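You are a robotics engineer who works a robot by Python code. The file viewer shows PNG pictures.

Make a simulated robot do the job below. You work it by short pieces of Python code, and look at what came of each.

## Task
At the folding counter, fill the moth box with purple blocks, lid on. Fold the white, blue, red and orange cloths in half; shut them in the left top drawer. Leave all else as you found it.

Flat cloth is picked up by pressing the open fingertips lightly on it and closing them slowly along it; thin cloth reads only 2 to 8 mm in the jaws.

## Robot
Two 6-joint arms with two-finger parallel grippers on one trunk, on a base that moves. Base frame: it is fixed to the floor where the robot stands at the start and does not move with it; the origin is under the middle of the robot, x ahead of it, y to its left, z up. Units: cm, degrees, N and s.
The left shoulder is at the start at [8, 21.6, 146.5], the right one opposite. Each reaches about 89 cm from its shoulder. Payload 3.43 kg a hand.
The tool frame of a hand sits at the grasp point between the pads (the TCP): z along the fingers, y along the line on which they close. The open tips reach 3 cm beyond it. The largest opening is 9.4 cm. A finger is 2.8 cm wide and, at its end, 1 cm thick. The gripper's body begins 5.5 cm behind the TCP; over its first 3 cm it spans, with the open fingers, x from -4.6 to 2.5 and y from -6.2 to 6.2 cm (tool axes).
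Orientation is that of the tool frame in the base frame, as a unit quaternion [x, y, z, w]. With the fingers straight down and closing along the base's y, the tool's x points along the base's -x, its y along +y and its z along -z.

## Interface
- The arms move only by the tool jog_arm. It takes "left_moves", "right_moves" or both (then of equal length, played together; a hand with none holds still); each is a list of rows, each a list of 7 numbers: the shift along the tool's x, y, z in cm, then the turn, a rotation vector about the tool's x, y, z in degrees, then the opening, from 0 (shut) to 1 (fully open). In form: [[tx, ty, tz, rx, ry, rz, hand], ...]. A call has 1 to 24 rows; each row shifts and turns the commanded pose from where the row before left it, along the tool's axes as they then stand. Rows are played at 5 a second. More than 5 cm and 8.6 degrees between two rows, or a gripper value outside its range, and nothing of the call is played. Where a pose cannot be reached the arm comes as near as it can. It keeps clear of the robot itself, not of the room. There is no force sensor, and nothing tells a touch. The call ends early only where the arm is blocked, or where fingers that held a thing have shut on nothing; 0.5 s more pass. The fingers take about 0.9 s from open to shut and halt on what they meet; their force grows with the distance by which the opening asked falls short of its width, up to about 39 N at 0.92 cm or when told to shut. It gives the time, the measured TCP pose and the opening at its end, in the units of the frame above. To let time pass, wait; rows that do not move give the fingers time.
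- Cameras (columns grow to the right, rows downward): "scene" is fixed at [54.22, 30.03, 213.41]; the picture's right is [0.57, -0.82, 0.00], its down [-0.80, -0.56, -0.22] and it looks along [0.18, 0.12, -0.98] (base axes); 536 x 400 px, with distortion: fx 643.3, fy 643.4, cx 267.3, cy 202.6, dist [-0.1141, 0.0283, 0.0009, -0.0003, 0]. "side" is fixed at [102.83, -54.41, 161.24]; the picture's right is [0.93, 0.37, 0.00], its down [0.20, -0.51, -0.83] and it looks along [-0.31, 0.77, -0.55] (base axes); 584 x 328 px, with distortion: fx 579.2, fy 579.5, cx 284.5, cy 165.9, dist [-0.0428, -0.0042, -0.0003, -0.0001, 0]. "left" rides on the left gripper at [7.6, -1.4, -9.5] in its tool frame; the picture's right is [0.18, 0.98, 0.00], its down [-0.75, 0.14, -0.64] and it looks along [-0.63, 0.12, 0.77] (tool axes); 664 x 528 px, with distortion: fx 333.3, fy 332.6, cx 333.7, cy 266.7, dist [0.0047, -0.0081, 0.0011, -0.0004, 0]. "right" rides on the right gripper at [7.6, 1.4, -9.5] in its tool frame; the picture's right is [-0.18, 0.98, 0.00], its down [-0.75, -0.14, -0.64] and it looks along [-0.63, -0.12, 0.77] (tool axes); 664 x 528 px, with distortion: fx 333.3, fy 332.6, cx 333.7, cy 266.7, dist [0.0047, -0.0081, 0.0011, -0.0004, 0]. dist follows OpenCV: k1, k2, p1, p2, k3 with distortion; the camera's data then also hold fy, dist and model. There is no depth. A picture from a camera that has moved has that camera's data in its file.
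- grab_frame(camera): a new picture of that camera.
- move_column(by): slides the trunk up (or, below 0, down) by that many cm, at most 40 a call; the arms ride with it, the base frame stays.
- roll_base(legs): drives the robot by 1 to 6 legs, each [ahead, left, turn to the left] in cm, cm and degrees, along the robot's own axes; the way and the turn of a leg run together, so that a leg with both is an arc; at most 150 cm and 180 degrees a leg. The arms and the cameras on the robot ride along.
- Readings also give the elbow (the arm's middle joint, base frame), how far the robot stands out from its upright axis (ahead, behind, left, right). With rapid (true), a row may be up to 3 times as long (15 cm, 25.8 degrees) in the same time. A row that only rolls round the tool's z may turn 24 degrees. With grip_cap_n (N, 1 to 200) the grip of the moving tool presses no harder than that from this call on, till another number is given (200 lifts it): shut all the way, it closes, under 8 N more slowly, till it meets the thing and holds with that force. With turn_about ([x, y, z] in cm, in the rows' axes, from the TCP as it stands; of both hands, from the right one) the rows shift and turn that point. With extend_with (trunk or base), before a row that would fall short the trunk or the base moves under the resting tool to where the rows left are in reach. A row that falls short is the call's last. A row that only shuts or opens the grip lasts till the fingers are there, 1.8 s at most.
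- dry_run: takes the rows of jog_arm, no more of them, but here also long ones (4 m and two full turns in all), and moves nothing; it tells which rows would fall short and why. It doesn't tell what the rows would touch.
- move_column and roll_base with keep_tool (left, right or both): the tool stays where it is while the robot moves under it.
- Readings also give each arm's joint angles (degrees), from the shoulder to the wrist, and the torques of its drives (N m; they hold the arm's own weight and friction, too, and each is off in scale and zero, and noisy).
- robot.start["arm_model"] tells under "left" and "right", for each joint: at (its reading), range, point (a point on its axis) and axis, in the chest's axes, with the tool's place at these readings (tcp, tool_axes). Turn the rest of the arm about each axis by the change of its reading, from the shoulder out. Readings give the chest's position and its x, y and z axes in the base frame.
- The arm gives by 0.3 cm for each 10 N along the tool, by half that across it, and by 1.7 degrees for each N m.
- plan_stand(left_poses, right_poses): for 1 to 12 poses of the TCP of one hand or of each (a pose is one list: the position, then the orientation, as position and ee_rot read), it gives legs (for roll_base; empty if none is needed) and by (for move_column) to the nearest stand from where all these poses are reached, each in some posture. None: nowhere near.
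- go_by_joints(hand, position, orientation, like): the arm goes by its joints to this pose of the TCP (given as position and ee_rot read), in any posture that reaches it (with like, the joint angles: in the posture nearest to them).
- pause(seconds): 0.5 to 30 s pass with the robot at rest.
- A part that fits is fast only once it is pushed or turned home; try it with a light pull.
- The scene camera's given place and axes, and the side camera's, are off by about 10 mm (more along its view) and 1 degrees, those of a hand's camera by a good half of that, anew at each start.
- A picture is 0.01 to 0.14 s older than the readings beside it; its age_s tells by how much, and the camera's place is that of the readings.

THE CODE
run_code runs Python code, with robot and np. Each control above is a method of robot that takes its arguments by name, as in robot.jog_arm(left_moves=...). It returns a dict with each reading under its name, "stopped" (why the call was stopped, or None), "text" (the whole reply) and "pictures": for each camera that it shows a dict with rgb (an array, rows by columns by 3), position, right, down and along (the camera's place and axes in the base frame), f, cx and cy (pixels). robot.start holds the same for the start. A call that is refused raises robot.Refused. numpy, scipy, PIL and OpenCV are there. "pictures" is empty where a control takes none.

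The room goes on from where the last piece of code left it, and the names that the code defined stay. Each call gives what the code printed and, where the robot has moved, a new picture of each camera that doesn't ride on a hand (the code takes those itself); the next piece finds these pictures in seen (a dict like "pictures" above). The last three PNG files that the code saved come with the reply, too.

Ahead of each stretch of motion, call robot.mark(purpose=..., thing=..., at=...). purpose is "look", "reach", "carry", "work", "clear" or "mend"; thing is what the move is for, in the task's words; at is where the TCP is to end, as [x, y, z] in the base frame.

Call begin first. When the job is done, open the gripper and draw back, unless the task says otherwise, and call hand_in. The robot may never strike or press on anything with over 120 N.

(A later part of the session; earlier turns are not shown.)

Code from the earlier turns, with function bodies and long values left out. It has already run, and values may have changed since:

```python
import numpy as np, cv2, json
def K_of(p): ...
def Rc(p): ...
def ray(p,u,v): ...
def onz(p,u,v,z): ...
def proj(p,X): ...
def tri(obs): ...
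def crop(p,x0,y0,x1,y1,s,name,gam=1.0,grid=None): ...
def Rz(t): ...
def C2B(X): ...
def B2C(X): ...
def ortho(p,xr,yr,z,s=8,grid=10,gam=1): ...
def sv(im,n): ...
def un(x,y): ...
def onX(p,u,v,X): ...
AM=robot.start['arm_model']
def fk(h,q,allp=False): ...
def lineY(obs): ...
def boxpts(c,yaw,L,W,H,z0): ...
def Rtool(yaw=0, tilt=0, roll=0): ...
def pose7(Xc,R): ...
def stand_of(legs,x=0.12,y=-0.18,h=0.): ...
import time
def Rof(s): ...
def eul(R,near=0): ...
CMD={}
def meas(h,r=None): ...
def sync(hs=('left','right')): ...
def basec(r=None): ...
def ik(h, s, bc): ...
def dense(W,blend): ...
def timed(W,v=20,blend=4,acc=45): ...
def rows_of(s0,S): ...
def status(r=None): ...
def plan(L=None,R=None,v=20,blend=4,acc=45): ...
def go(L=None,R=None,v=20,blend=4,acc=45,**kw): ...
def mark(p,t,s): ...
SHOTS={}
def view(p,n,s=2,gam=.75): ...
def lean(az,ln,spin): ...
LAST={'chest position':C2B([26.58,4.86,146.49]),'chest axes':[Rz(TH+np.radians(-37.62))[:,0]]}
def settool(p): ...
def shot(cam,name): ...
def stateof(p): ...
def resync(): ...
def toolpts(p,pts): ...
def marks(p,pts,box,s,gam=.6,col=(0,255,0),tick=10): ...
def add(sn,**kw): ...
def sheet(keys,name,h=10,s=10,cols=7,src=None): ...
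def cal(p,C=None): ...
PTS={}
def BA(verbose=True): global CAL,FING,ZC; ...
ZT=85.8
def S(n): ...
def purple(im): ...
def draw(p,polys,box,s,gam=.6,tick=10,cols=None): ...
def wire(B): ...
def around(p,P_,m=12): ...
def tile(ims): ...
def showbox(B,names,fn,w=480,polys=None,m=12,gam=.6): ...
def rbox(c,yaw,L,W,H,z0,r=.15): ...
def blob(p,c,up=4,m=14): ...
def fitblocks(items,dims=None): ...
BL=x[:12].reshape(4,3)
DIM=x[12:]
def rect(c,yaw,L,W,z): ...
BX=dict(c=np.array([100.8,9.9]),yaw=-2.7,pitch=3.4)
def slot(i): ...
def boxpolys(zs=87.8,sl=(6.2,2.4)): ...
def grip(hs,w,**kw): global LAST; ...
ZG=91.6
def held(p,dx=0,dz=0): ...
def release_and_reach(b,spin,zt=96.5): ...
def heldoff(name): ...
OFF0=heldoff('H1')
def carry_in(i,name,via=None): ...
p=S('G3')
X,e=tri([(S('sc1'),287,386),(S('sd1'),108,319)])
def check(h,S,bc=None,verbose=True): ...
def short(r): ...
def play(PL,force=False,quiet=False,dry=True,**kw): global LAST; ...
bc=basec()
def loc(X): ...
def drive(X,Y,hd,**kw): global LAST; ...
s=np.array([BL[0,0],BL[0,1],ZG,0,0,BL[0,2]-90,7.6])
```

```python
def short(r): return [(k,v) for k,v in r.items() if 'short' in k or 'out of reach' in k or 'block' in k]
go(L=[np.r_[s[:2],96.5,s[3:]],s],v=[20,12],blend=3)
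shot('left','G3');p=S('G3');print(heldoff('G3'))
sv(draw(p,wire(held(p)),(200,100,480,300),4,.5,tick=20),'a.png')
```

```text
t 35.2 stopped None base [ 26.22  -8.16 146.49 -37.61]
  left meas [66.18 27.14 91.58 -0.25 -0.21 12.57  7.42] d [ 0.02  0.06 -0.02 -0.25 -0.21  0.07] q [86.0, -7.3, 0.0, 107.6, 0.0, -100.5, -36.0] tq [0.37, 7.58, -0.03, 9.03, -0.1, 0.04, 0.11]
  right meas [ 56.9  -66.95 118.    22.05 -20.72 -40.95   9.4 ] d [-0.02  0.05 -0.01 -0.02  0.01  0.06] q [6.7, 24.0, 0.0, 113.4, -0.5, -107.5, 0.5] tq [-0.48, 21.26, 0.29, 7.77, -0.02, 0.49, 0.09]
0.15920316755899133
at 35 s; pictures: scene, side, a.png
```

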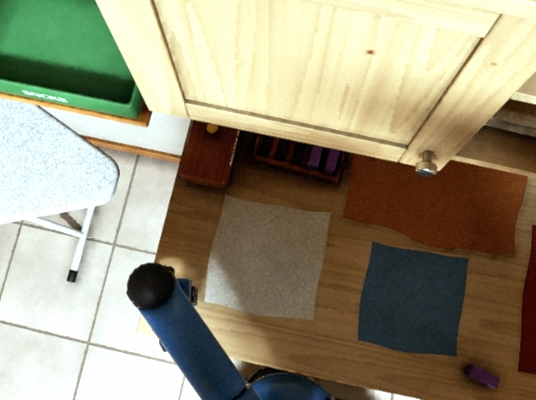

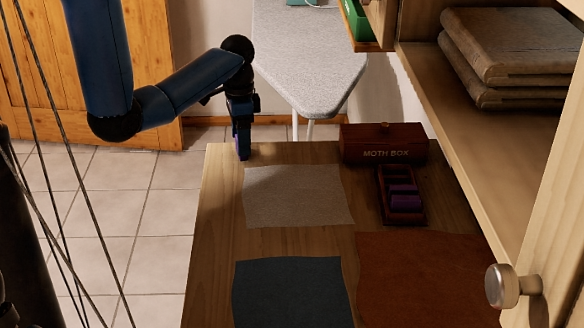

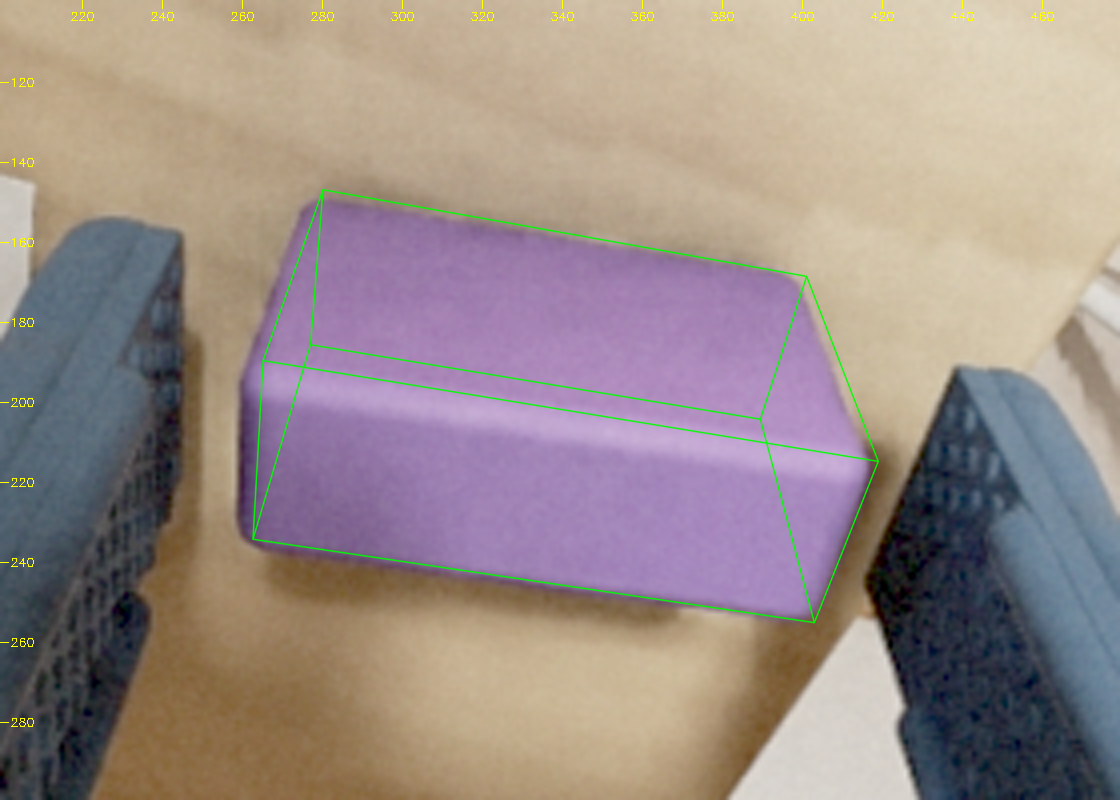

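```python
carry_in(2,'G3')
release_and_reach(BL[3],BL[3,2]-90)
shot('left','G4');p=S('G4');print(heldoff('G4'))
sv(draw(p,wire(held(p)),(200,100,480,300),4,.5,tick=20),'a.png')
sv(marks(cal(shot('side','t')),[],(360,150,440,235),10,.55),'b.png')
p=S('G3h');sv(draw(p,boxpolys(87.4,(6.05,2.3))[2:]+wire(held(p)),(230,0,490,275),4,.45,tick=20,cols=[(0,255,0)]*5+[(0,255,255)]*6),'c.png')
```

```text
grip [5.72] t 36.5 None
off -0.0134159096187354
t 40.5 stopped None base [ 26.25  -8.14 146.49 -37.61]
  left meas [100.85   9.87  94.64   0.19   0.12 -92.24   5.72] d [ 0.02  0.05 -0.06  0.19  0.12  0.06] q [43.6, 34.5, 0.0, 55.8, -0.1, -90.1, -98.2] tq [0.46, 24.86, 0.05, 9.28, -0.16, -0.04, 0.13]
  right meas [ 56.92 -66.93 118.01  22.05 -20.72 -40.95   9.4 ] d [-0.    0.07  0.   -0.02  0.01  0.06] q [6.7, 24.0, 0.0, 113.4, -0.5, -107.5, 0.5] tq [-0.28, 21.09, -0.14, 7.6, 0.06, 0.51, 0.0]
t 41.6 stopped None base [ 26.25  -8.15 146.49 -37.61]
  left meas [100.87   9.91  92.17   0.1    0.06 -92.24   5.72] d [0.04 0.08 0.02 0.1  0.06 0.06] q [43.6, 35.6, 0.0, 49.4, -0.1, -84.9, -98.2] tq [0.63, 25.3, 0.02, 8.54, -0.02, 0.01, 0.05]
  right meas [ 56.93 -66.95 118.    22.05 -20.72 -40.95   9.4 ] d [ 0.01  0.05 -0.01 -0.02  0.01  0.06] q [6.7, 24.0, 0.0, 113.4, -0.5, -107.5, 0.5] tq [-0.29, 20.7, -0.35, 7.75, -0.02, 0.52, 0.06]
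slip 0.2772574266338095
grip [7.45] t 42.3 None
t 47.0 stopped None base [ 26.23  -8.18 146.48 -37.61]
  left meas [ 65.13 -34.2   91.56   0.22  -0.08 -17.1    7.45] d [ 0.13  0.06 -0.04  0.22 -0.08 -0.22] q [-25.5, 11.5, 0.0, 85.8, -0.1, -97.2, 46.0] tq [0.77, 17.12, -0.18, 8.68, -0.02, 0.03, 0.04]
  right meas [ 56.91 -66.96 117.99  22.05 -20.72 -40.95   9.4 ] d [-0.01  0.04 -0.02 -0.02  0.01  0.06] q [6.7, 24.0, 0.0, 113.4, -0.5, -107.5, 0.5] tq [-0.18, 20.74, 0.78, 7.93, 0.05, 0.51, 0.05]
0.005993761741698078
at 47 s; pictures: scene, side, a.png, b.png, c.png
```

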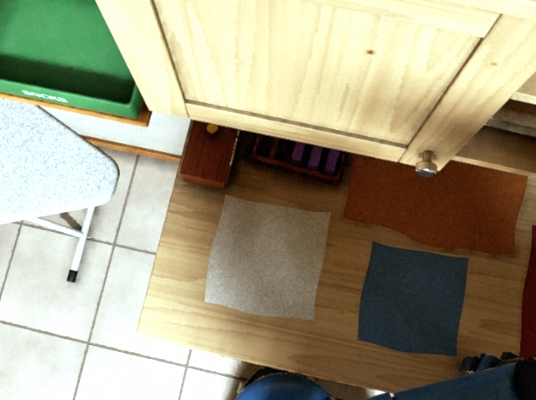

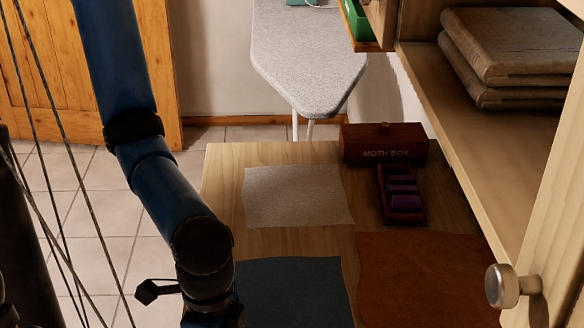

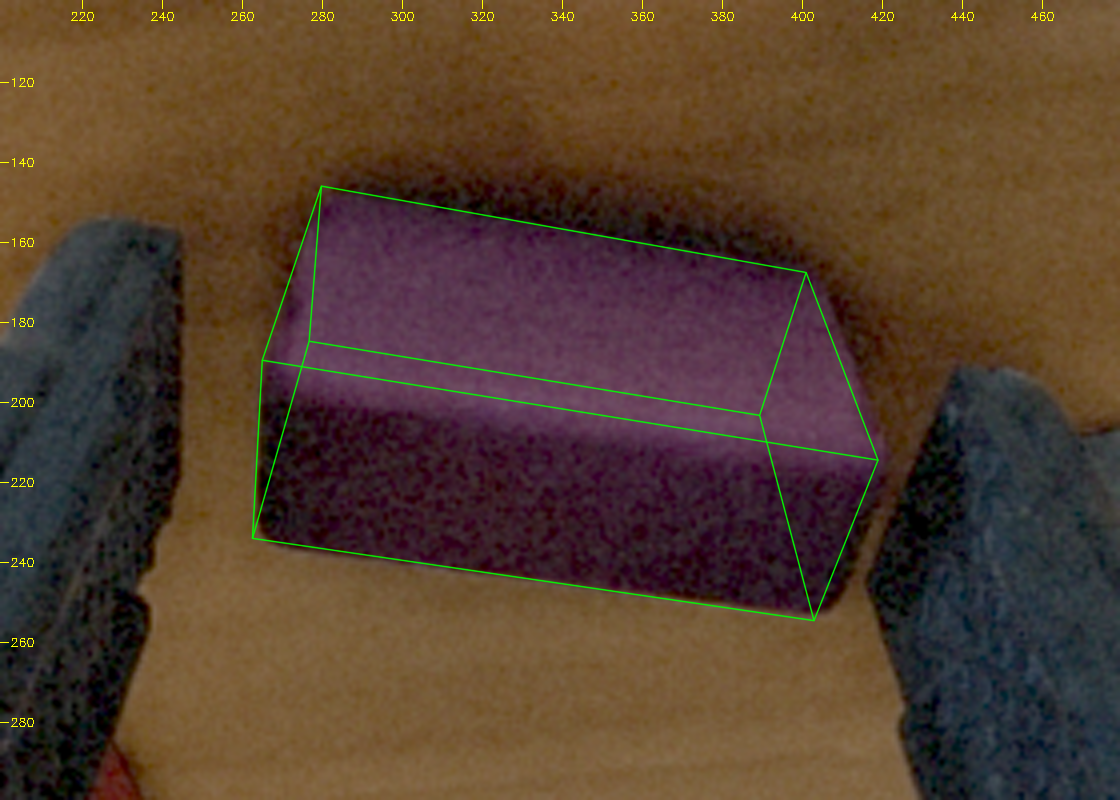

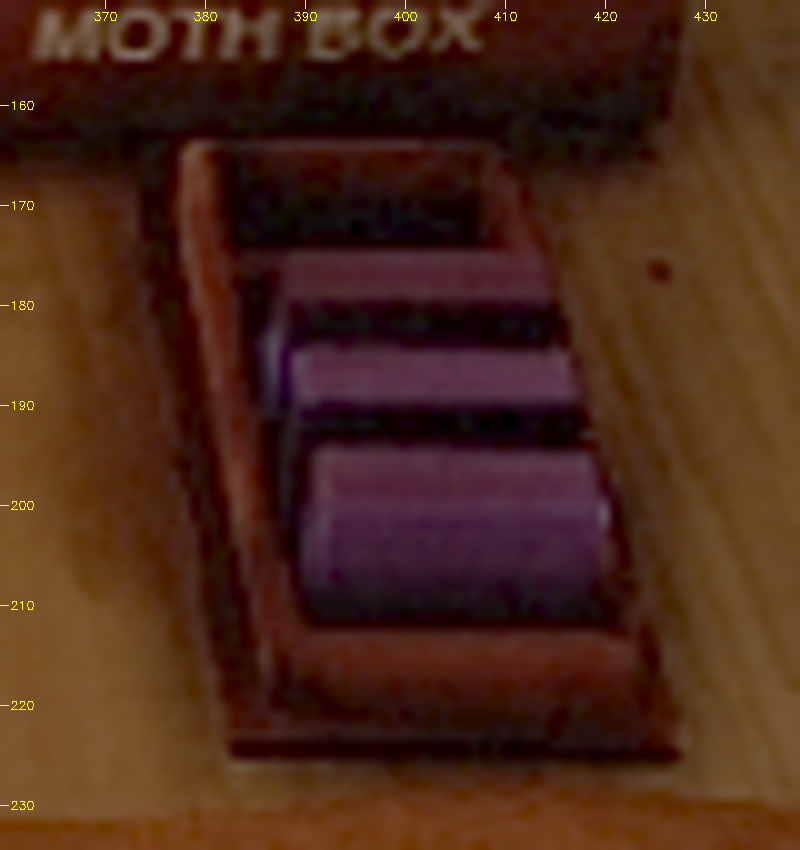

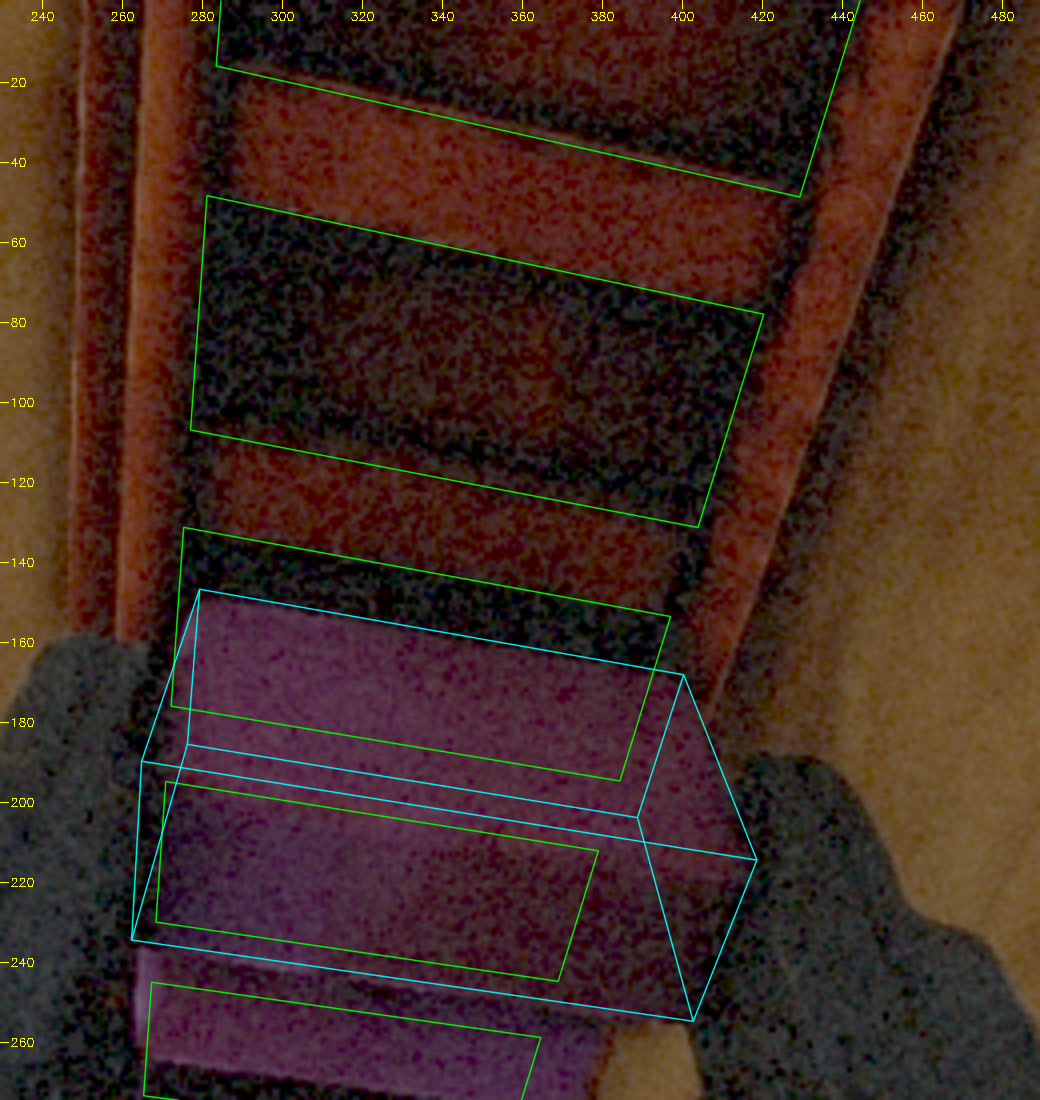

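```python
def carry_in(i,name,via=None,close=True,lean_=None):
    if close:
        grip('left',0,grip_cap_n=15)
        shot('left',name)
    d=heldoff(name)-OFF0;print('off',d);assert abs(d)<.5
    c=slot(i);t=np.array([c[0],c[1]+.05+d,92.15,0,0,-90+BX['yaw'],0])
    mark('carry','purple block',t)
    u=CMD['left'].copy();u[2]=97.2
    h=t.copy();h[2]=94.7
    if close: go(L=[u]+(via or [])+[np.r_[t[:2],97.2,t[3:]],h],v=[22]*(2+len(via or []))+[10],blend=[0,3.5]+[6]*len(via or [])+[1.5,0])
    else: go(L=[np.r_[t[:2],97.2,t[3:]],h],v=[22,10],blend=1.5)
    e=meas('left')-h;print(e)
    shot('left',name+'h')
    t[:2]-=np.where(np.abs(e[:2])>.1,e[:2],0)
    go(L=[t+[0,0,1.9,0,0,0,0],t],v=5,blend=.3)
    e=meas('left')-t;shot('left',name+'i');assert abs(e[2])<.15
shot('scene','sc4')
carry_in(3,'G4',via=[np.array([88,0,97.5,0,0,-70,0])])
sv(ortho(S('sc4'),(40,70),(-30,35),12,18,grid=5,gam=.6),'a.png')
p=S('R2');c5=[102.3,-45.0,90]
print([B2C(onz(p,*un(*uv),z)) for uv,z in (((104,899),ZT),((78,845),ZT+4.2),((86,858),ZT+4.2),((0,961),ZT))])
sv(draw(p,wire(boxpts(c5[:2],c5[2],*DIM,ZT)),(590,30,664,130),10,.8),'b.png')
```

```text
grip [5.72] t 48.7 None
off -0.3651485977385647
t 52.6 stopped None base [ 26.24  -8.17 146.49 -37.61]
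  left meas [101.08  12.85  94.69   0.03   0.16 -92.24   5.72] d [ 0.21  0.03 -0.01  0.03  0.16  0.06] q [46.6, 36.1, 0.0, 53.0, -0.1, -89.1, -101.3] tq [0.51, 25.62, 0.02, 9.37, -0.09, -0.13, 0.13]
  right meas [ 56.92 -66.96 117.99  22.05 -20.72 -40.95   9.4 ] d [ 0.    0.05 -0.02 -0.02  0.01  0.06] q [6.7, 24.0, 0.0, 113.4, -0.5, -107.5, 0.5] tq [0.08, 20.92, 0.56, 7.57, 0.05, 0.56, -0.1]
[ 0.21  0.03 -0.01  0.03  0.16  0.06  5.72]
t 53.9 stopped None base [ 25.89  -8.14 146.5  -37.58]
  left meas [100.82  13.06  93.12   0.19   0.12 -92.24   5.76] d [0.17 0.24 0.97 0.19 0.12 0.06] q [46.7, 36.8, 0.0, 48.6, -0.2, -85.3, -101.3] tq [-0.68, 14.06, -0.17, 3.06, 0.82, 1.01, 0.03]
  right meas [ 56.67 -66.91 118.03  22.18 -20.8  -40.94   9.4 ] d [-0.25  0.09  0.02  0.11 -0.07  0.08] q [6.7, 24.0, 0.0, 113.4, -0.5, -107.4, 0.5] tq [0.21, 21.67, 0.15, 7.45, 0.05, 0.45, 0.03]
Traceback (most recent call last):
  File "code31", line 19, in <module>
    carry_in(3,'G4',via=[np.array([88,0,97.5,0,0,-70,0])])
    ~~~~~~~~^^^^^^^^^^^^^^^^^^^^^^^^^^^^^^^^^^^^^^^^^^^^^^
  File "code31", line 17, in carry_in
    e=meas('left')-t;shot('left',name+'i');assert abs(e[2])<.15
                                                  ^^^^^^^^^^^^^
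AssertionError
at 54 s; pictures: scene, side
```

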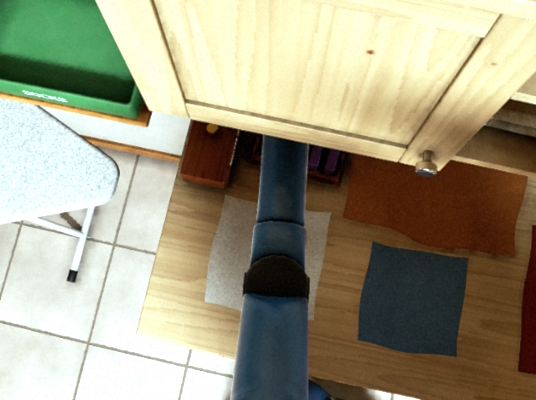

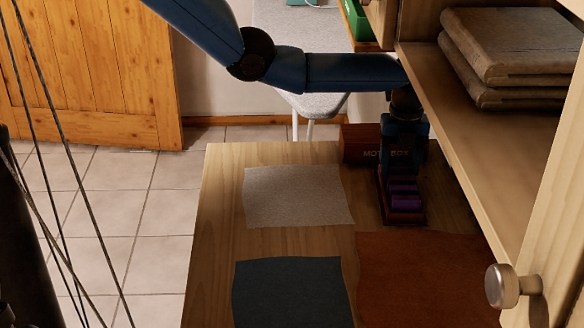

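```python
ims=[]
for n in ('G4','G4h','G4i'):
    p=S(n);ims.append(draw(p,boxpolys(87.4,(6.05,2.3))[4:]*(n!='G4')+wire(held(p)),(240,0,450,290),3,.45,tick=20,cols=[(0,255,0)]*3*(n!='G4')+[(0,255,255)]*6))
sv(tile(ims),'a.png')
sv(marks(cal(shot('side','t')),[],(360,130,440,235),10,.5),'b.png')
print(CMD['left'],slot(3))
```

```text
[100.65  12.82  92.15   0.     0.   -92.3    0.  ] [100.87  13.14]
at 54 s; pictures: a.png, b.png
```

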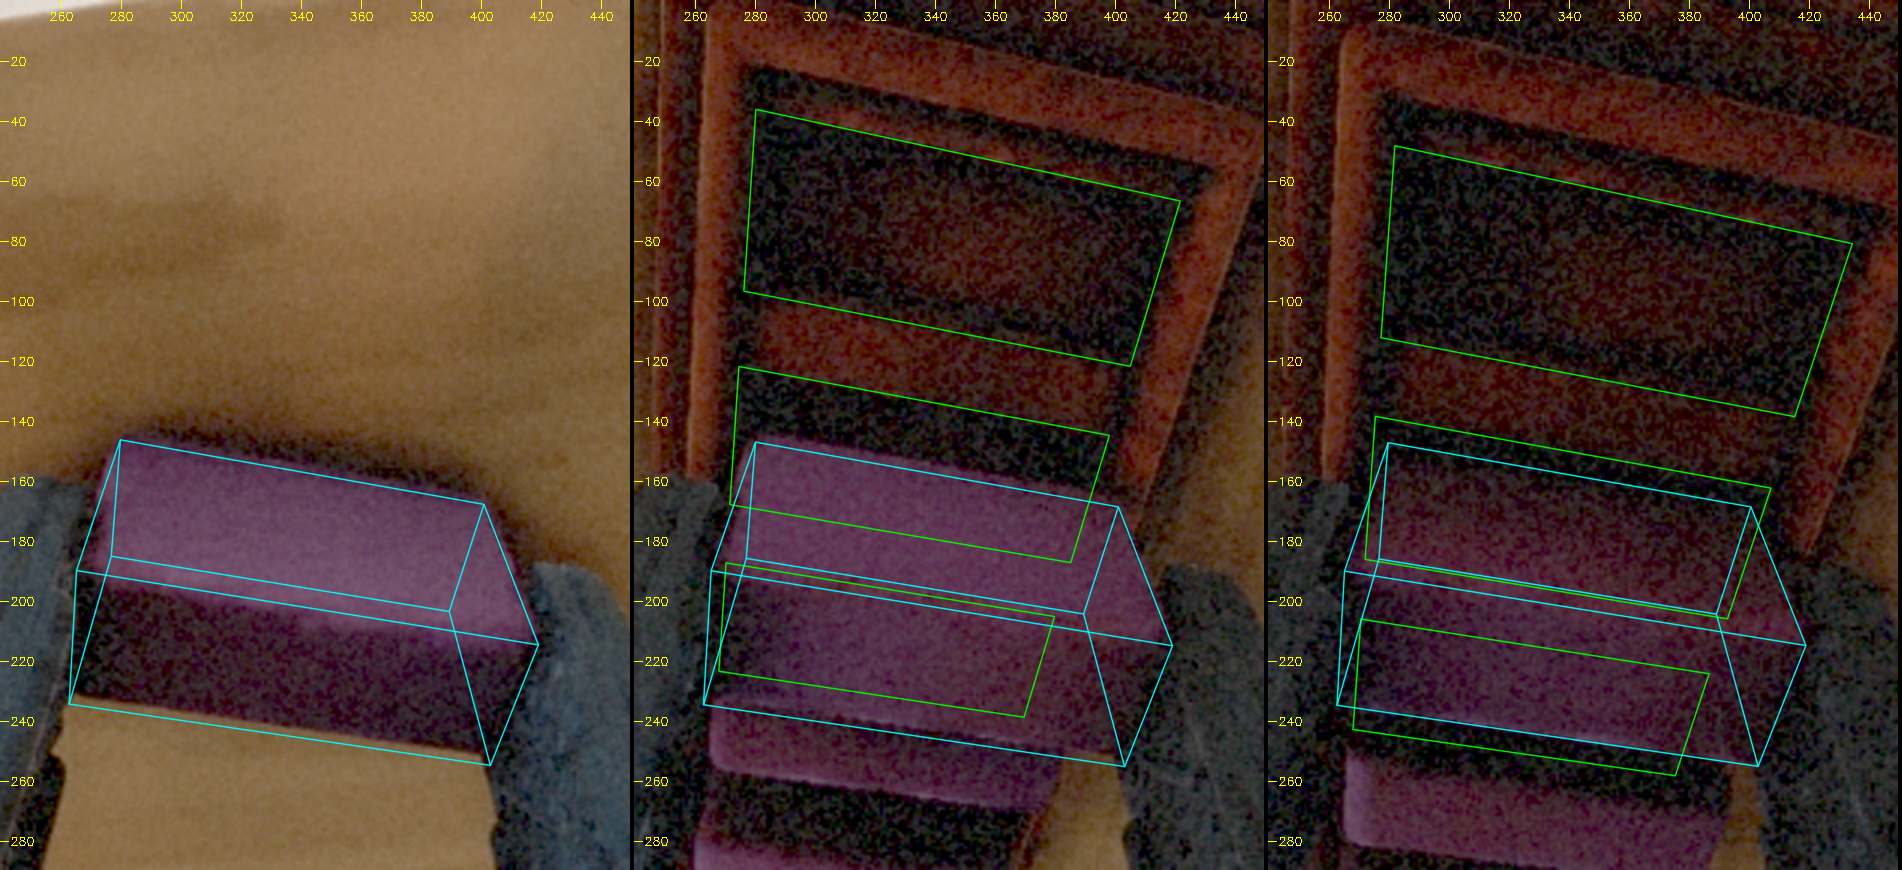

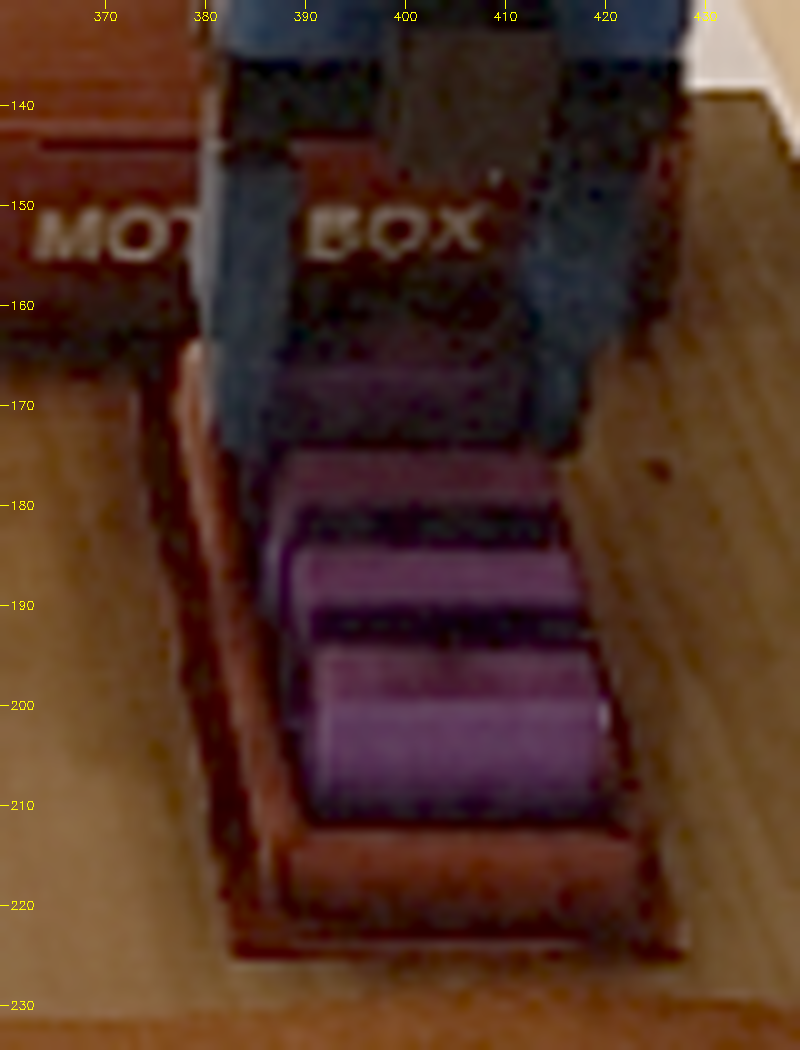

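```python
t=CMD['left'].copy();t[1]=13.05;t[2]=93.7
mark('mend','purple block',t)
go(L=[t],v=4)
shot('left','G4m');p=S('G4m')
sv(tile([draw(p,boxpolys(87.4,(6.05,2.3))[4:]+wire(held(p)),(240,0,450,290),4,.4,tick=20,cols=[(0,255,0)]*3+[(0,255,255)]*6),marks(dict(p,rgb=cv2.GaussianBlur(p['rgb'],(0,0),1.3)),[],(240,0,450,290),4,.4,tick=20)]),'a.png')
```

```text
t 54.9 stopped None base [ 26.19  -8.17 146.48 -37.63]
  left meas [100.85  13.01  93.69  -0.06   0.1  -92.24   5.72] d [ 0.19 -0.04 -0.01 -0.06  0.1   0.06] q [46.8, 36.1, 0.0, 51.2, -0.1, -87.3, -101.5] tq [0.57, 25.75, 0.01, 8.64, -0.08, 0.05, 0.09]
  right meas [ 56.87 -66.97 118.04  22.03 -20.74 -41.07   9.4 ] d [-0.05  0.03  0.03 -0.04 -0.01 -0.06] q [6.7, 24.1, 0.0, 113.4, -0.5, -107.6, 0.5] tq [0.03, 20.1, 0.12, 8.11, 0.1, 0.57, 0.03]
at 55 s; pictures: scene, side, a.png
```

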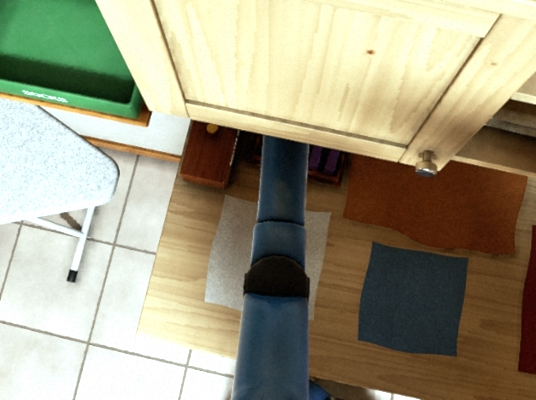

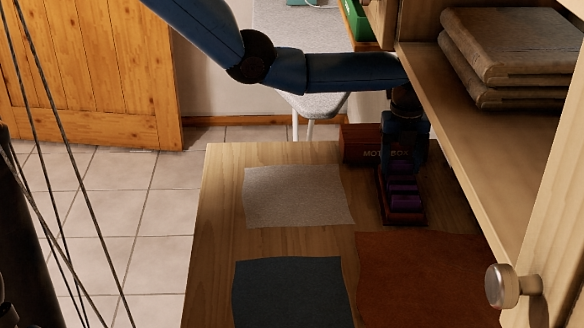

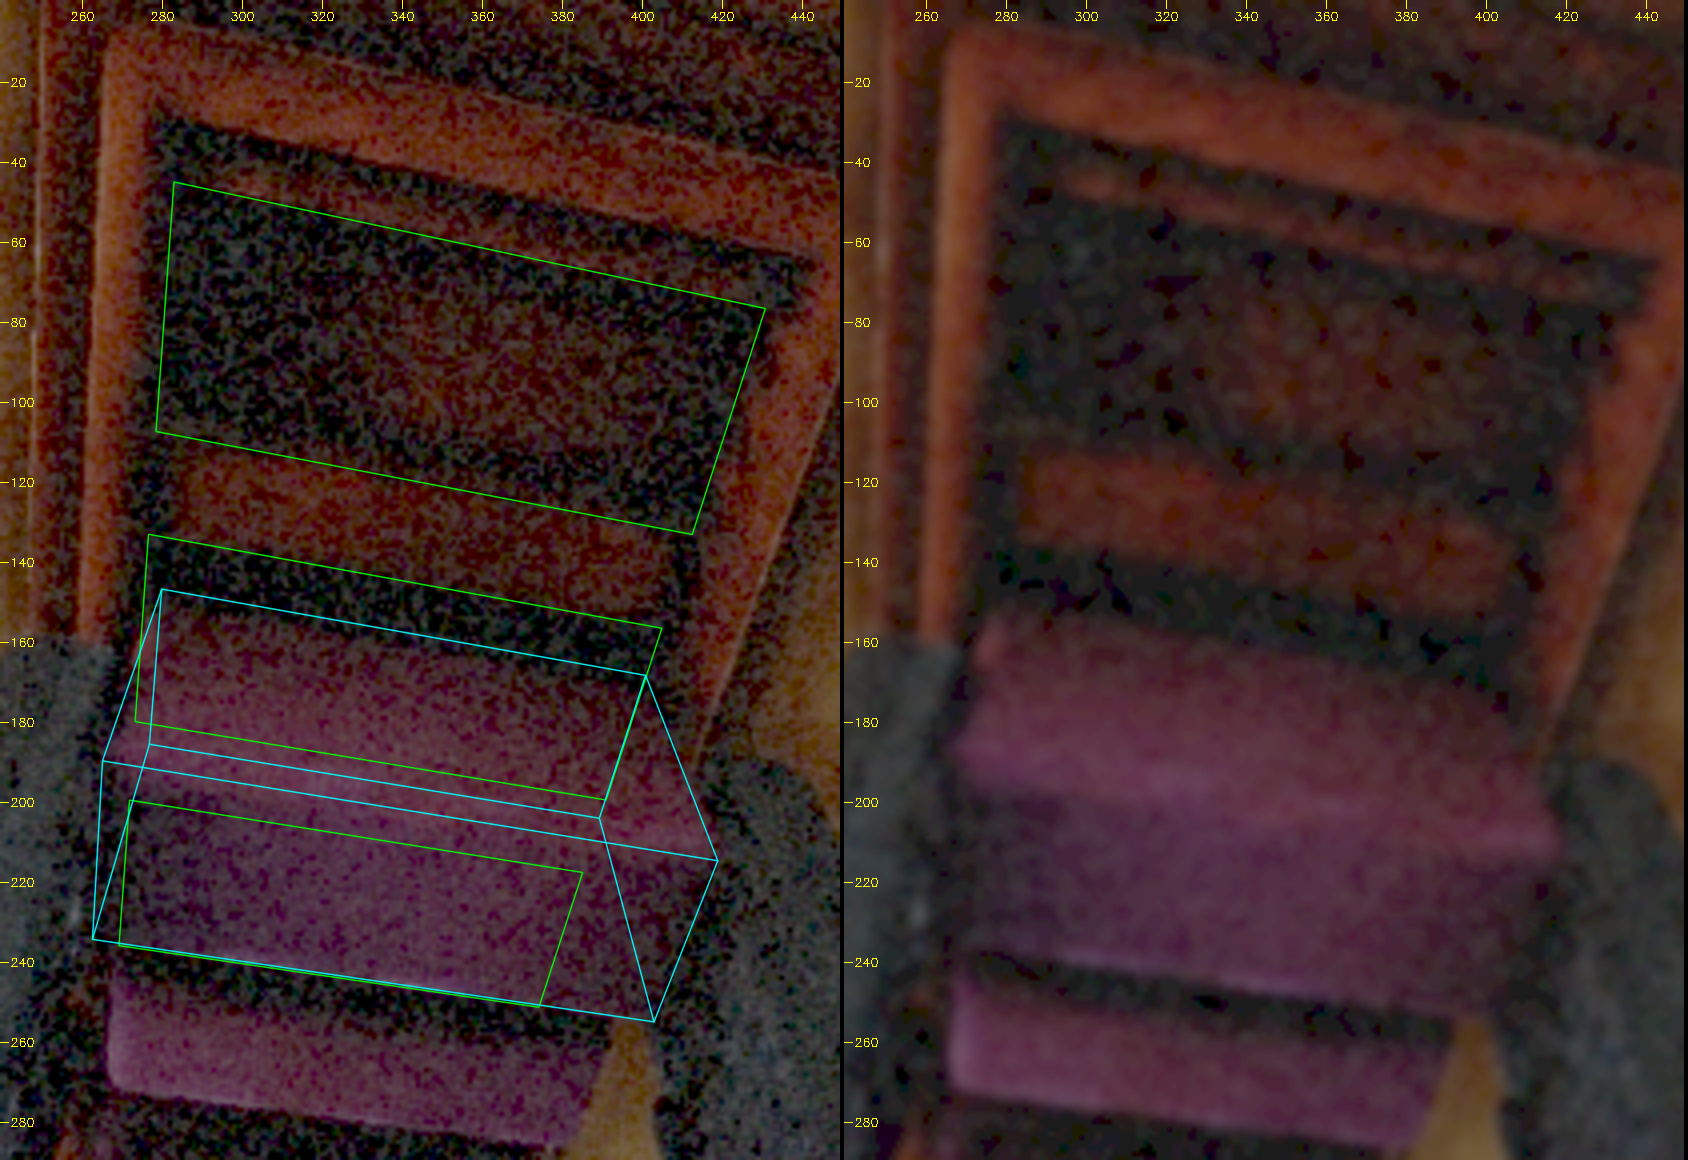

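```python
t=CMD['left'].copy();t[0]=100.73;t[1]=13.3
mark('carry','purple block',np.r_[t[:2],92.1])
go(L=[t,np.r_[t[:2],92.7,t[3:]]],v=3,blend=.15)
e=meas('left')-CMD['left']
if abs(e[2])<.12:
    go(L=[np.r_[t[:2],92.1,t[3:]]],v=3)
shot('left','G4n');p=S('G4n')
sv(marks(dict(p,rgb=cv2.GaussianBlur(p['rgb'],(0,0),1.3)),[],(240,0,450,290),3,.4,tick=20),'c.png')
sv(ortho(S('sc4'),(40,70),(-30,35),12,18,grid=5,gam=.6),'a.png')
p=S('R2');c5=[102.3,-45.0,90]
print([B2C(onz(p,*un(*uv),z)) for uv,z in (((104,899),ZT),((78,845),ZT+4.2),((86,858),ZT+4.2),((0,961),ZT))])
sv(draw(p,wire(boxpts(c5[:2],c5[2],*DIM,ZT)),(590,30,664,130),8,.8),'b.png')
```

```text
t 55.8 stopped None base [ 26.27  -8.15 146.48 -37.61]
  left meas [100.92  13.36  92.61  -0.06   0.1  -92.24   5.72] d [ 0.19  0.06 -0.09 -0.06  0.1   0.06] q [47.2, 36.8, 0.0, 48.1, -0.1, -84.9, -101.8] tq [0.56, 26.5, -0.05, 9.24, -0.09, 0.08, 0.08]
  right meas [ 56.95 -66.94 118.    22.05 -20.72 -40.95   9.4 ] d [ 0.03  0.06 -0.01 -0.02  0.01  0.06] q [6.7, 24.0, 0.0, 113.4, -0.5, -107.5, 0.5] tq [0.38, 20.58, -0.01, 7.45, -0.03, 0.58, 0.04]
t 56.5 stopped None base [ 26.27  -8.16 146.48 -37.62]
  left meas [100.96  13.34  92.06  -0.06   0.1  -92.24   5.72] d [ 0.23  0.04 -0.04 -0.06  0.1   0.06] q [47.1, 37.2, 0.0, 46.3, -0.1, -83.5, -101.8] tq [0.67, 26.02, -0.23, 9.12, -0.1, 0.03, 0.07]
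  right meas [ 56.93 -66.95 118.    22.05 -20.72 -40.95   9.4 ] d [ 0.01  0.05 -0.01 -0.02  0.01  0.06] q [6.7, 24.0, 0.0, 113.4, -0.5, -107.5, 0.5] tq [0.89, 21.17, 0.28, 7.69, -0.06, 0.5, -0.04]
[array([102.09, -47.46,  85.8 ]), array([102.95, -47.64,  90.  ]), array([101.08, -47.59,  90.  ]), array([102.38, -41.99,  85.8 ])]
at 57 s; pictures: scene, side, c.png, a.png, b.png
```

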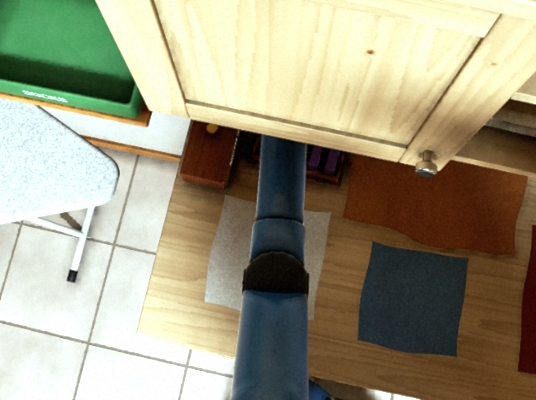

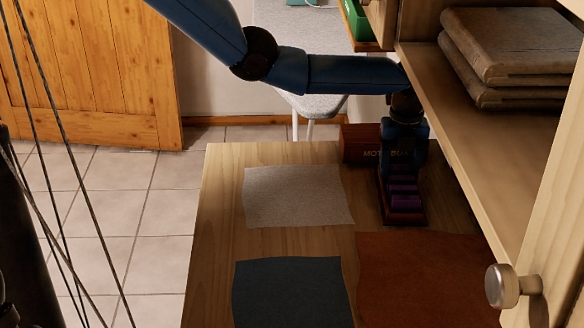

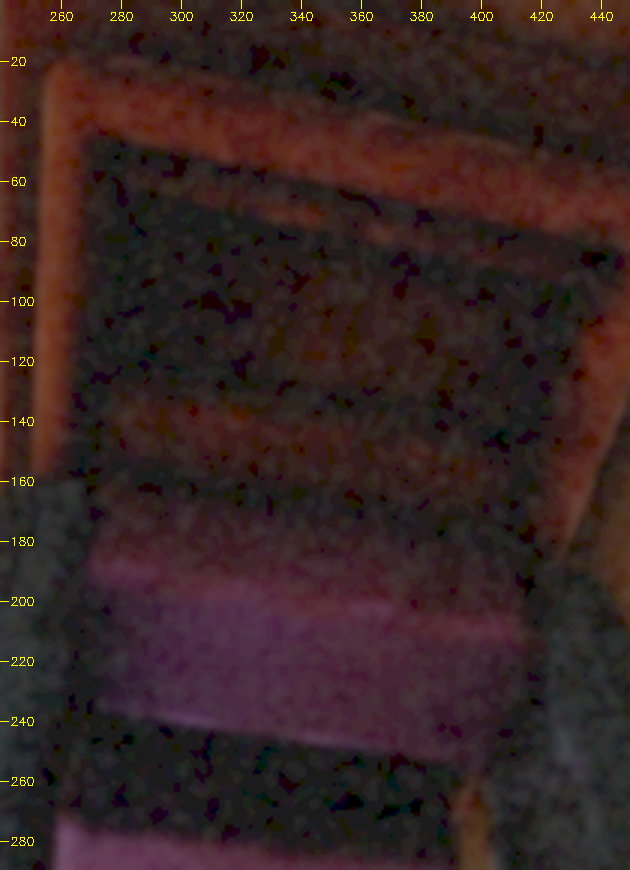

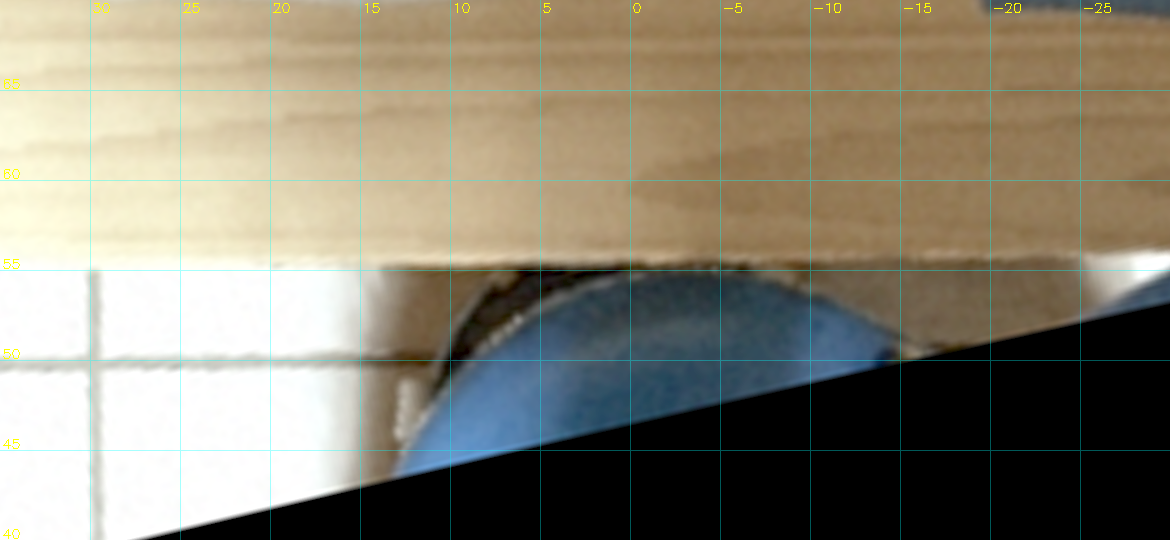

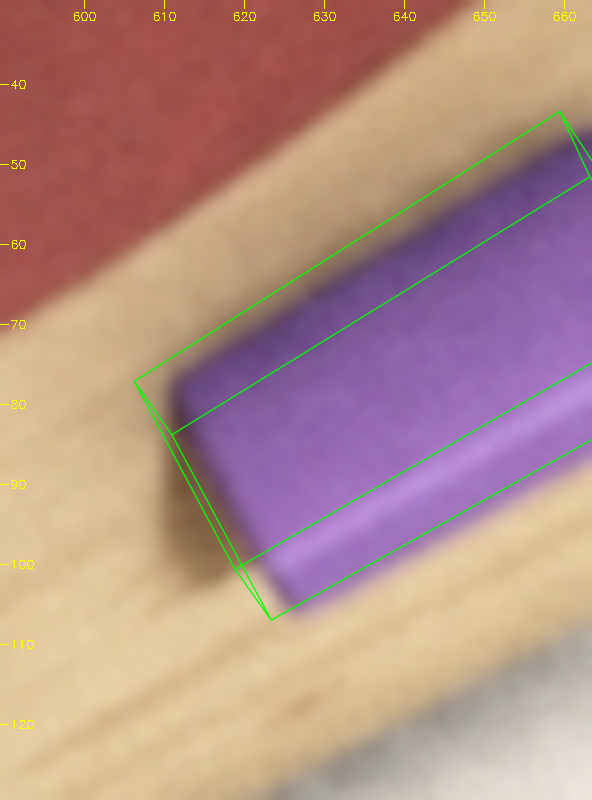

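```python
print('dehumidifier',[B2C(onz(S('R2'),*un(*uv),0)) for uv in ((1068,880),(1305,968))])
mark('clear','purple block',CMD['left']+[0,0,5,0,0,0,0])
grip('left',7.6)
b5=np.array([102.9,-44.6,97.8,0,0,-2,7.6]);st=np.array([24.8,-52.]);sh=st-basec()[:2]
u=CMD['left'].copy();u[2]=97.8
mark('reach','purple block',np.r_[b5[:2],ZG])
go(L=[u,b5-np.r_[sh,0,0,0,0,0]],v=22,blend=3)
sv(marks(cal(shot('side','t')),[],(360,140,440,235),10,.55),'b.png')
drive(st[0],st[1],-37.6)
shot('left','L5');shot('right','R5');view(SHOTS['L5'],'a.png',gam=.6)
```

```text
dehumidifier [array([  49.72, -167.18,    0.  ]), array([  13.92, -167.98,    0.  ])]
grip [7.63] t 57.3 None
t 60.7 stopped None base [ 26.26  -8.15 146.48 -37.61]
  left meas [104.57  -0.71  97.72  -0.09   0.14  -1.98   7.63] d [ 0.22  0.05 -0.08 -0.09  0.14  0.02] q [33.0, 42.9, 0.0, 46.2, -0.1, -89.2, 2.6] tq [0.42, 27.25, 0.11, 9.27, -0.06, -0.02, 0.01]
  right meas [ 56.94 -66.94 118.    22.05 -20.72 -40.95   9.4 ] d [ 0.02  0.06 -0.01 -0.02  0.01  0.06] q [6.7, 24.0, 0.0, 113.4, -0.5, -107.5, 0.5] tq [0.28, 20.79, 0.12, 7.81, 0.1, 0.55, 0.01]
t 64.0 stopped None base [ 24.56 -51.74 146.49 -37.79]
  left meas [102.84 -44.61  97.72  -0.11   0.02  -2.32   7.63] d [0. 0. 0. 0. 0. 0.] q [33.0, 42.8, 0.0, 46.5, 0.0, -89.4, 2.5] tq [0.43, 27.55, -0.11, 9.07, 0.05, -0.02, 0.02]
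  right meas [  55.06 -110.66  118.09   22.07  -20.93  -41.16    9.4 ] d [0. 0. 0. 0. 0. 0.] q [6.7, 24.0, 0.0, 113.4, -0.5, -107.5, 0.5] tq [0.08, 20.44, 0.3, 8.07, -0.02, 0.56, 0.01]
[64.0, 38.0, 59.0, 37.0] []
settle [array([-0.02, -0.01,  0.  ]), array([ 0.01, -0.03,  0.03])]
at 64 s; pictures: scene, side, b.png, a.png
```

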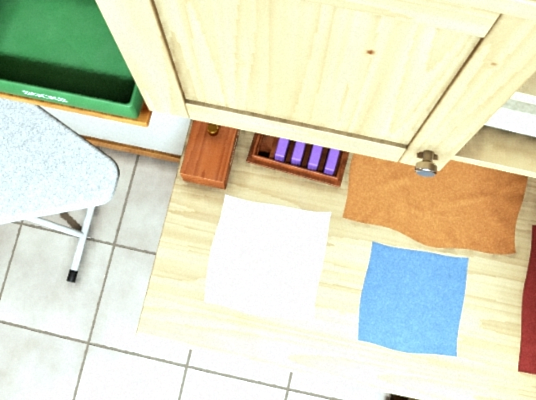

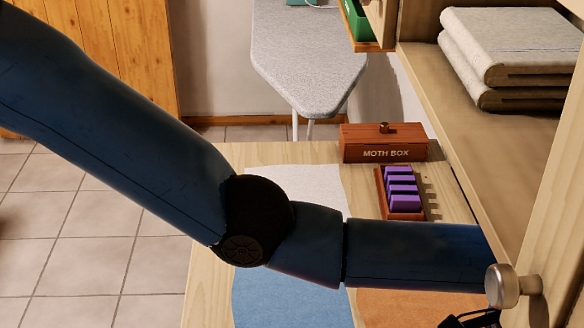

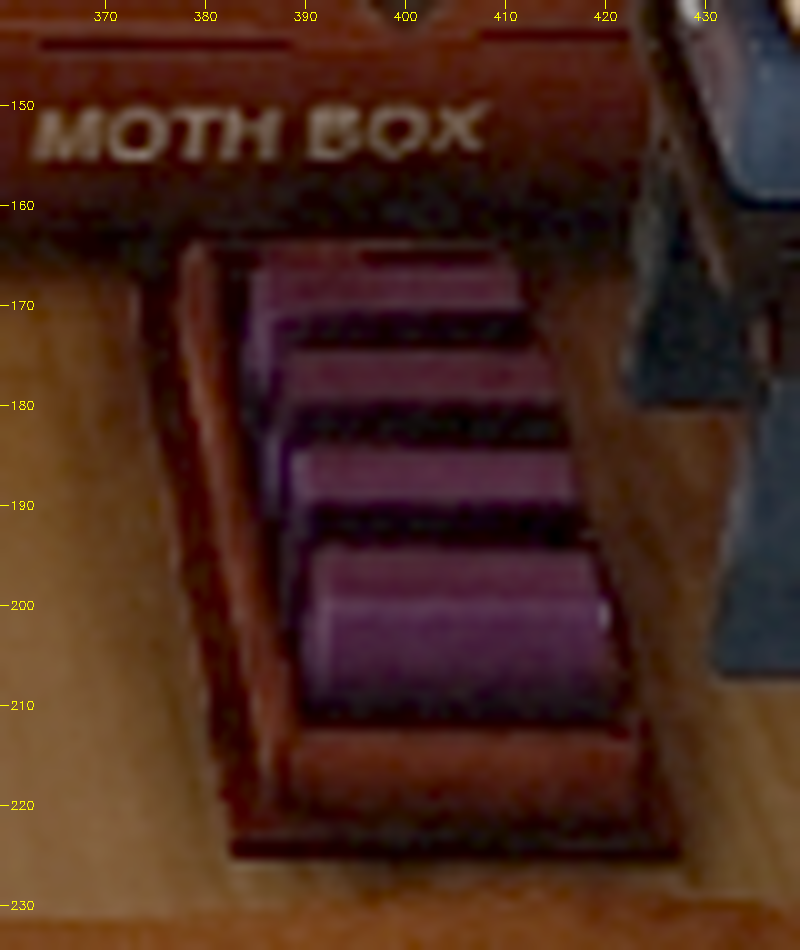

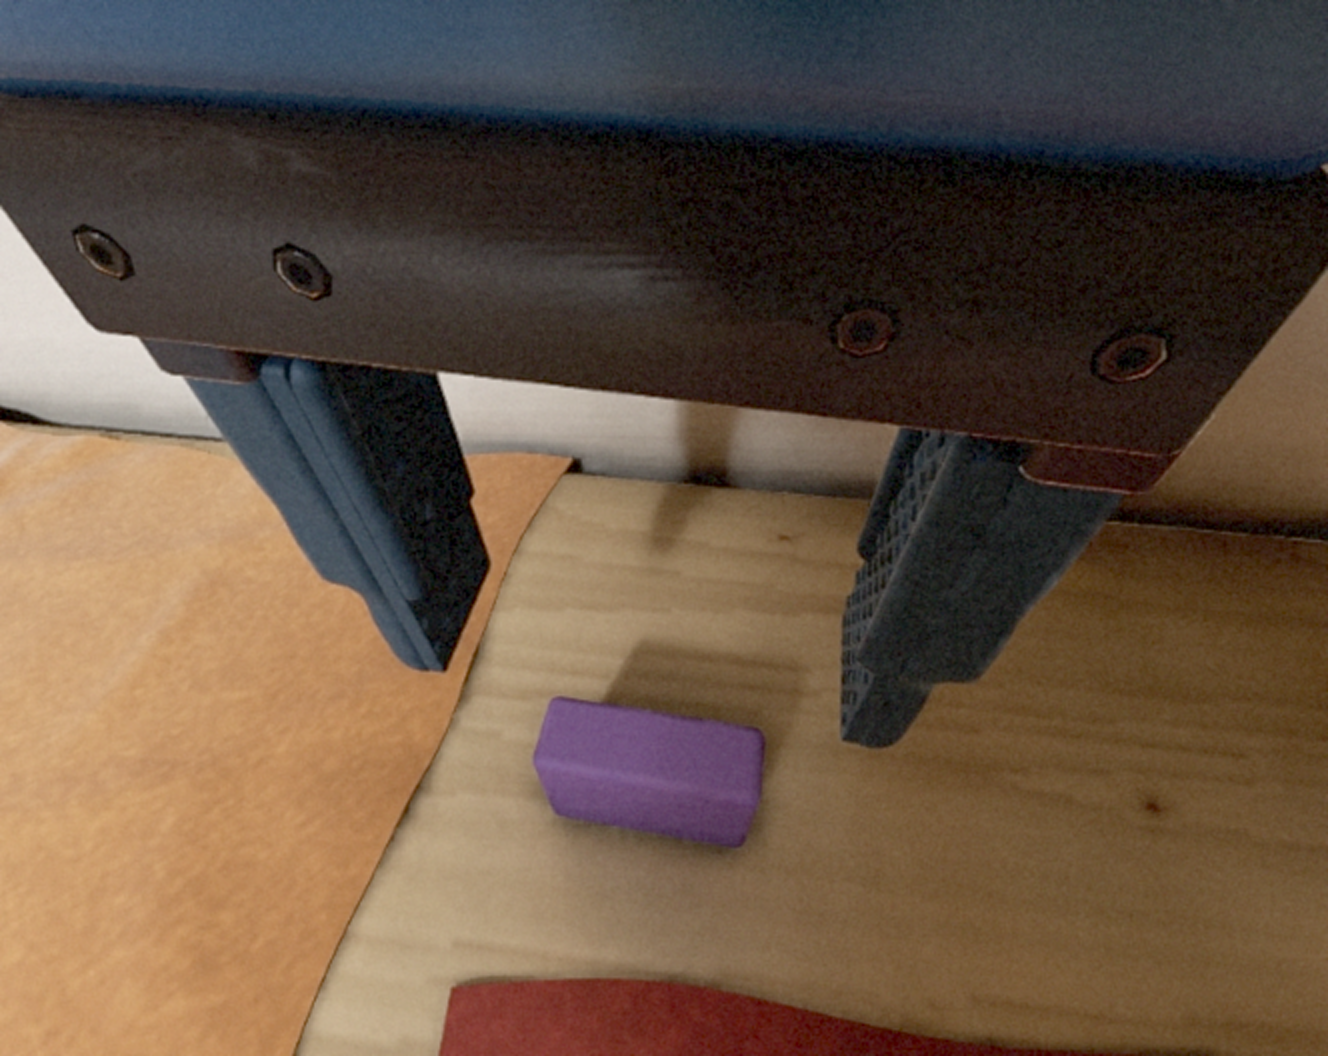

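```python
shot('scene','sc5');shot('side','sd5')
x=fitblocks([([102.9,-44.6,88],['L5'])],dims=DIM);print(x)
x=x-[0.0,0,0]
print('oBR',B2C(onz(S('L5'),*un(573,458),ZC)),'rBL',B2C(onz(S('L5'),*un(452,987),ZC)),B2C(PTS['rBL']),'counter back',B2C(onz(S('L5'),*un(700,485),ZT)))
print('oBL',B2C(onz(S('H1'),*un(247,520),ZC)),'counter back',B2C(onz(S('H1'),*un(200,640),ZT)))
showbox(boxpts(x[:2],x[2],*DIM,ZT),['L5'],'a.png',560)
print(x-[CMD['left'][0],CMD['left'][1],CMD['left'][5]+90])
```

```text
rms [0.85]
[102.44 -44.61  88.47]
oBR [116.3  -39.06  85.95] rBL [ 96.98 -40.21  85.95] [ 96.99 -40.29  85.96] counter back [115.6  -44.78  85.8 ]
oBL [116.04  -3.5   85.95] counter back [115.05   1.23  85.8 ]
[-0.39  0.01  0.78]
at 64 s; pictures: a.png
```

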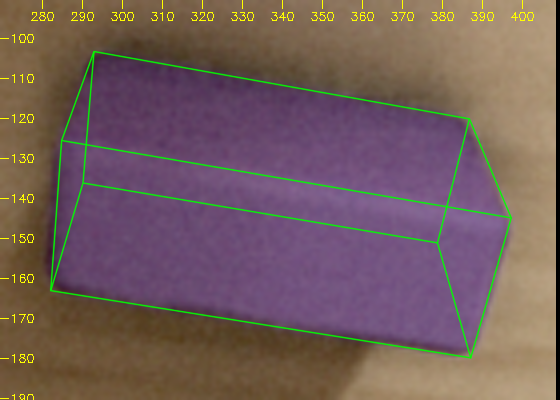

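```python
def column(by,**kw):
    global LAST
    r=robot.move_column(by=float(by),**kw);LAST=r;sync();status();print(short(r));time.sleep(.3);resync();return r
column(-4.5)
go(L=[[x[0],x[1],ZG,0,0,x[2]-90,7.6]],v=10)
grip('left',0,grip_cap_n=15)
shot('left','G5');p=S('G5');print(heldoff('G5'))
ims=[]
for n in ('G1','G3','G5'):
    p=S(n);ims.append(draw(p,wire(held(p)),(250,130,430,275),3,.5,tick=20))
sv(tile(ims),'a.png')
```

```text
t 65.2 stopped None base [ 24.5  -51.97 141.99 -37.8 ]
  left meas [102.78 -44.79  93.29  -0.11   0.02  -2.32   7.63] d [0. 0. 0. 0. 0. 0.] q [33.0, 42.6, 0.0, 46.7, 0.0, -89.5, 2.5] tq [0.82, 27.83, -0.05, 8.62, -0.01, 0.11, 0.07]
  right meas [  55.01 -110.82  113.57   22.09  -20.91  -41.05    9.4 ] d [0. 0. 0. 0. 0. 0.] q [6.6, 24.0, 0.0, 113.5, -0.5, -107.6, 0.5] tq [0.73, 19.89, 0.71, 7.3, 0.09, 0.52, 0.09]
[]
t 66.0 stopped None base [ 24.54 -51.98 141.99 -37.8 ]
  left meas [102.52 -44.6   91.55  -0.22   0.05  -1.75   7.63] d [ 0.09  0.01 -0.05 -0.22  0.05 -0.23] q [33.1, 42.6, 0.0, 43.7, 0.0, -86.5, 2.8] tq [0.7, 27.75, -0.13, 9.06, -0.04, -0.05, 0.07]
  right meas [  55.03 -110.83  113.52   22.02  -20.78  -41.2     9.4 ] d [ 0.02  0.02 -0.07 -0.01  0.05 -0.03] q [6.6, 24.0, 0.0, 113.5, -0.5, -107.6, 0.5] tq [-0.37, 21.24, 0.26, 7.89, -0.02, 0.6, 0.03]
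grip [5.72] t 67.8 None
0.12916560354509365
at 68 s; pictures: scene, side, a.png
```

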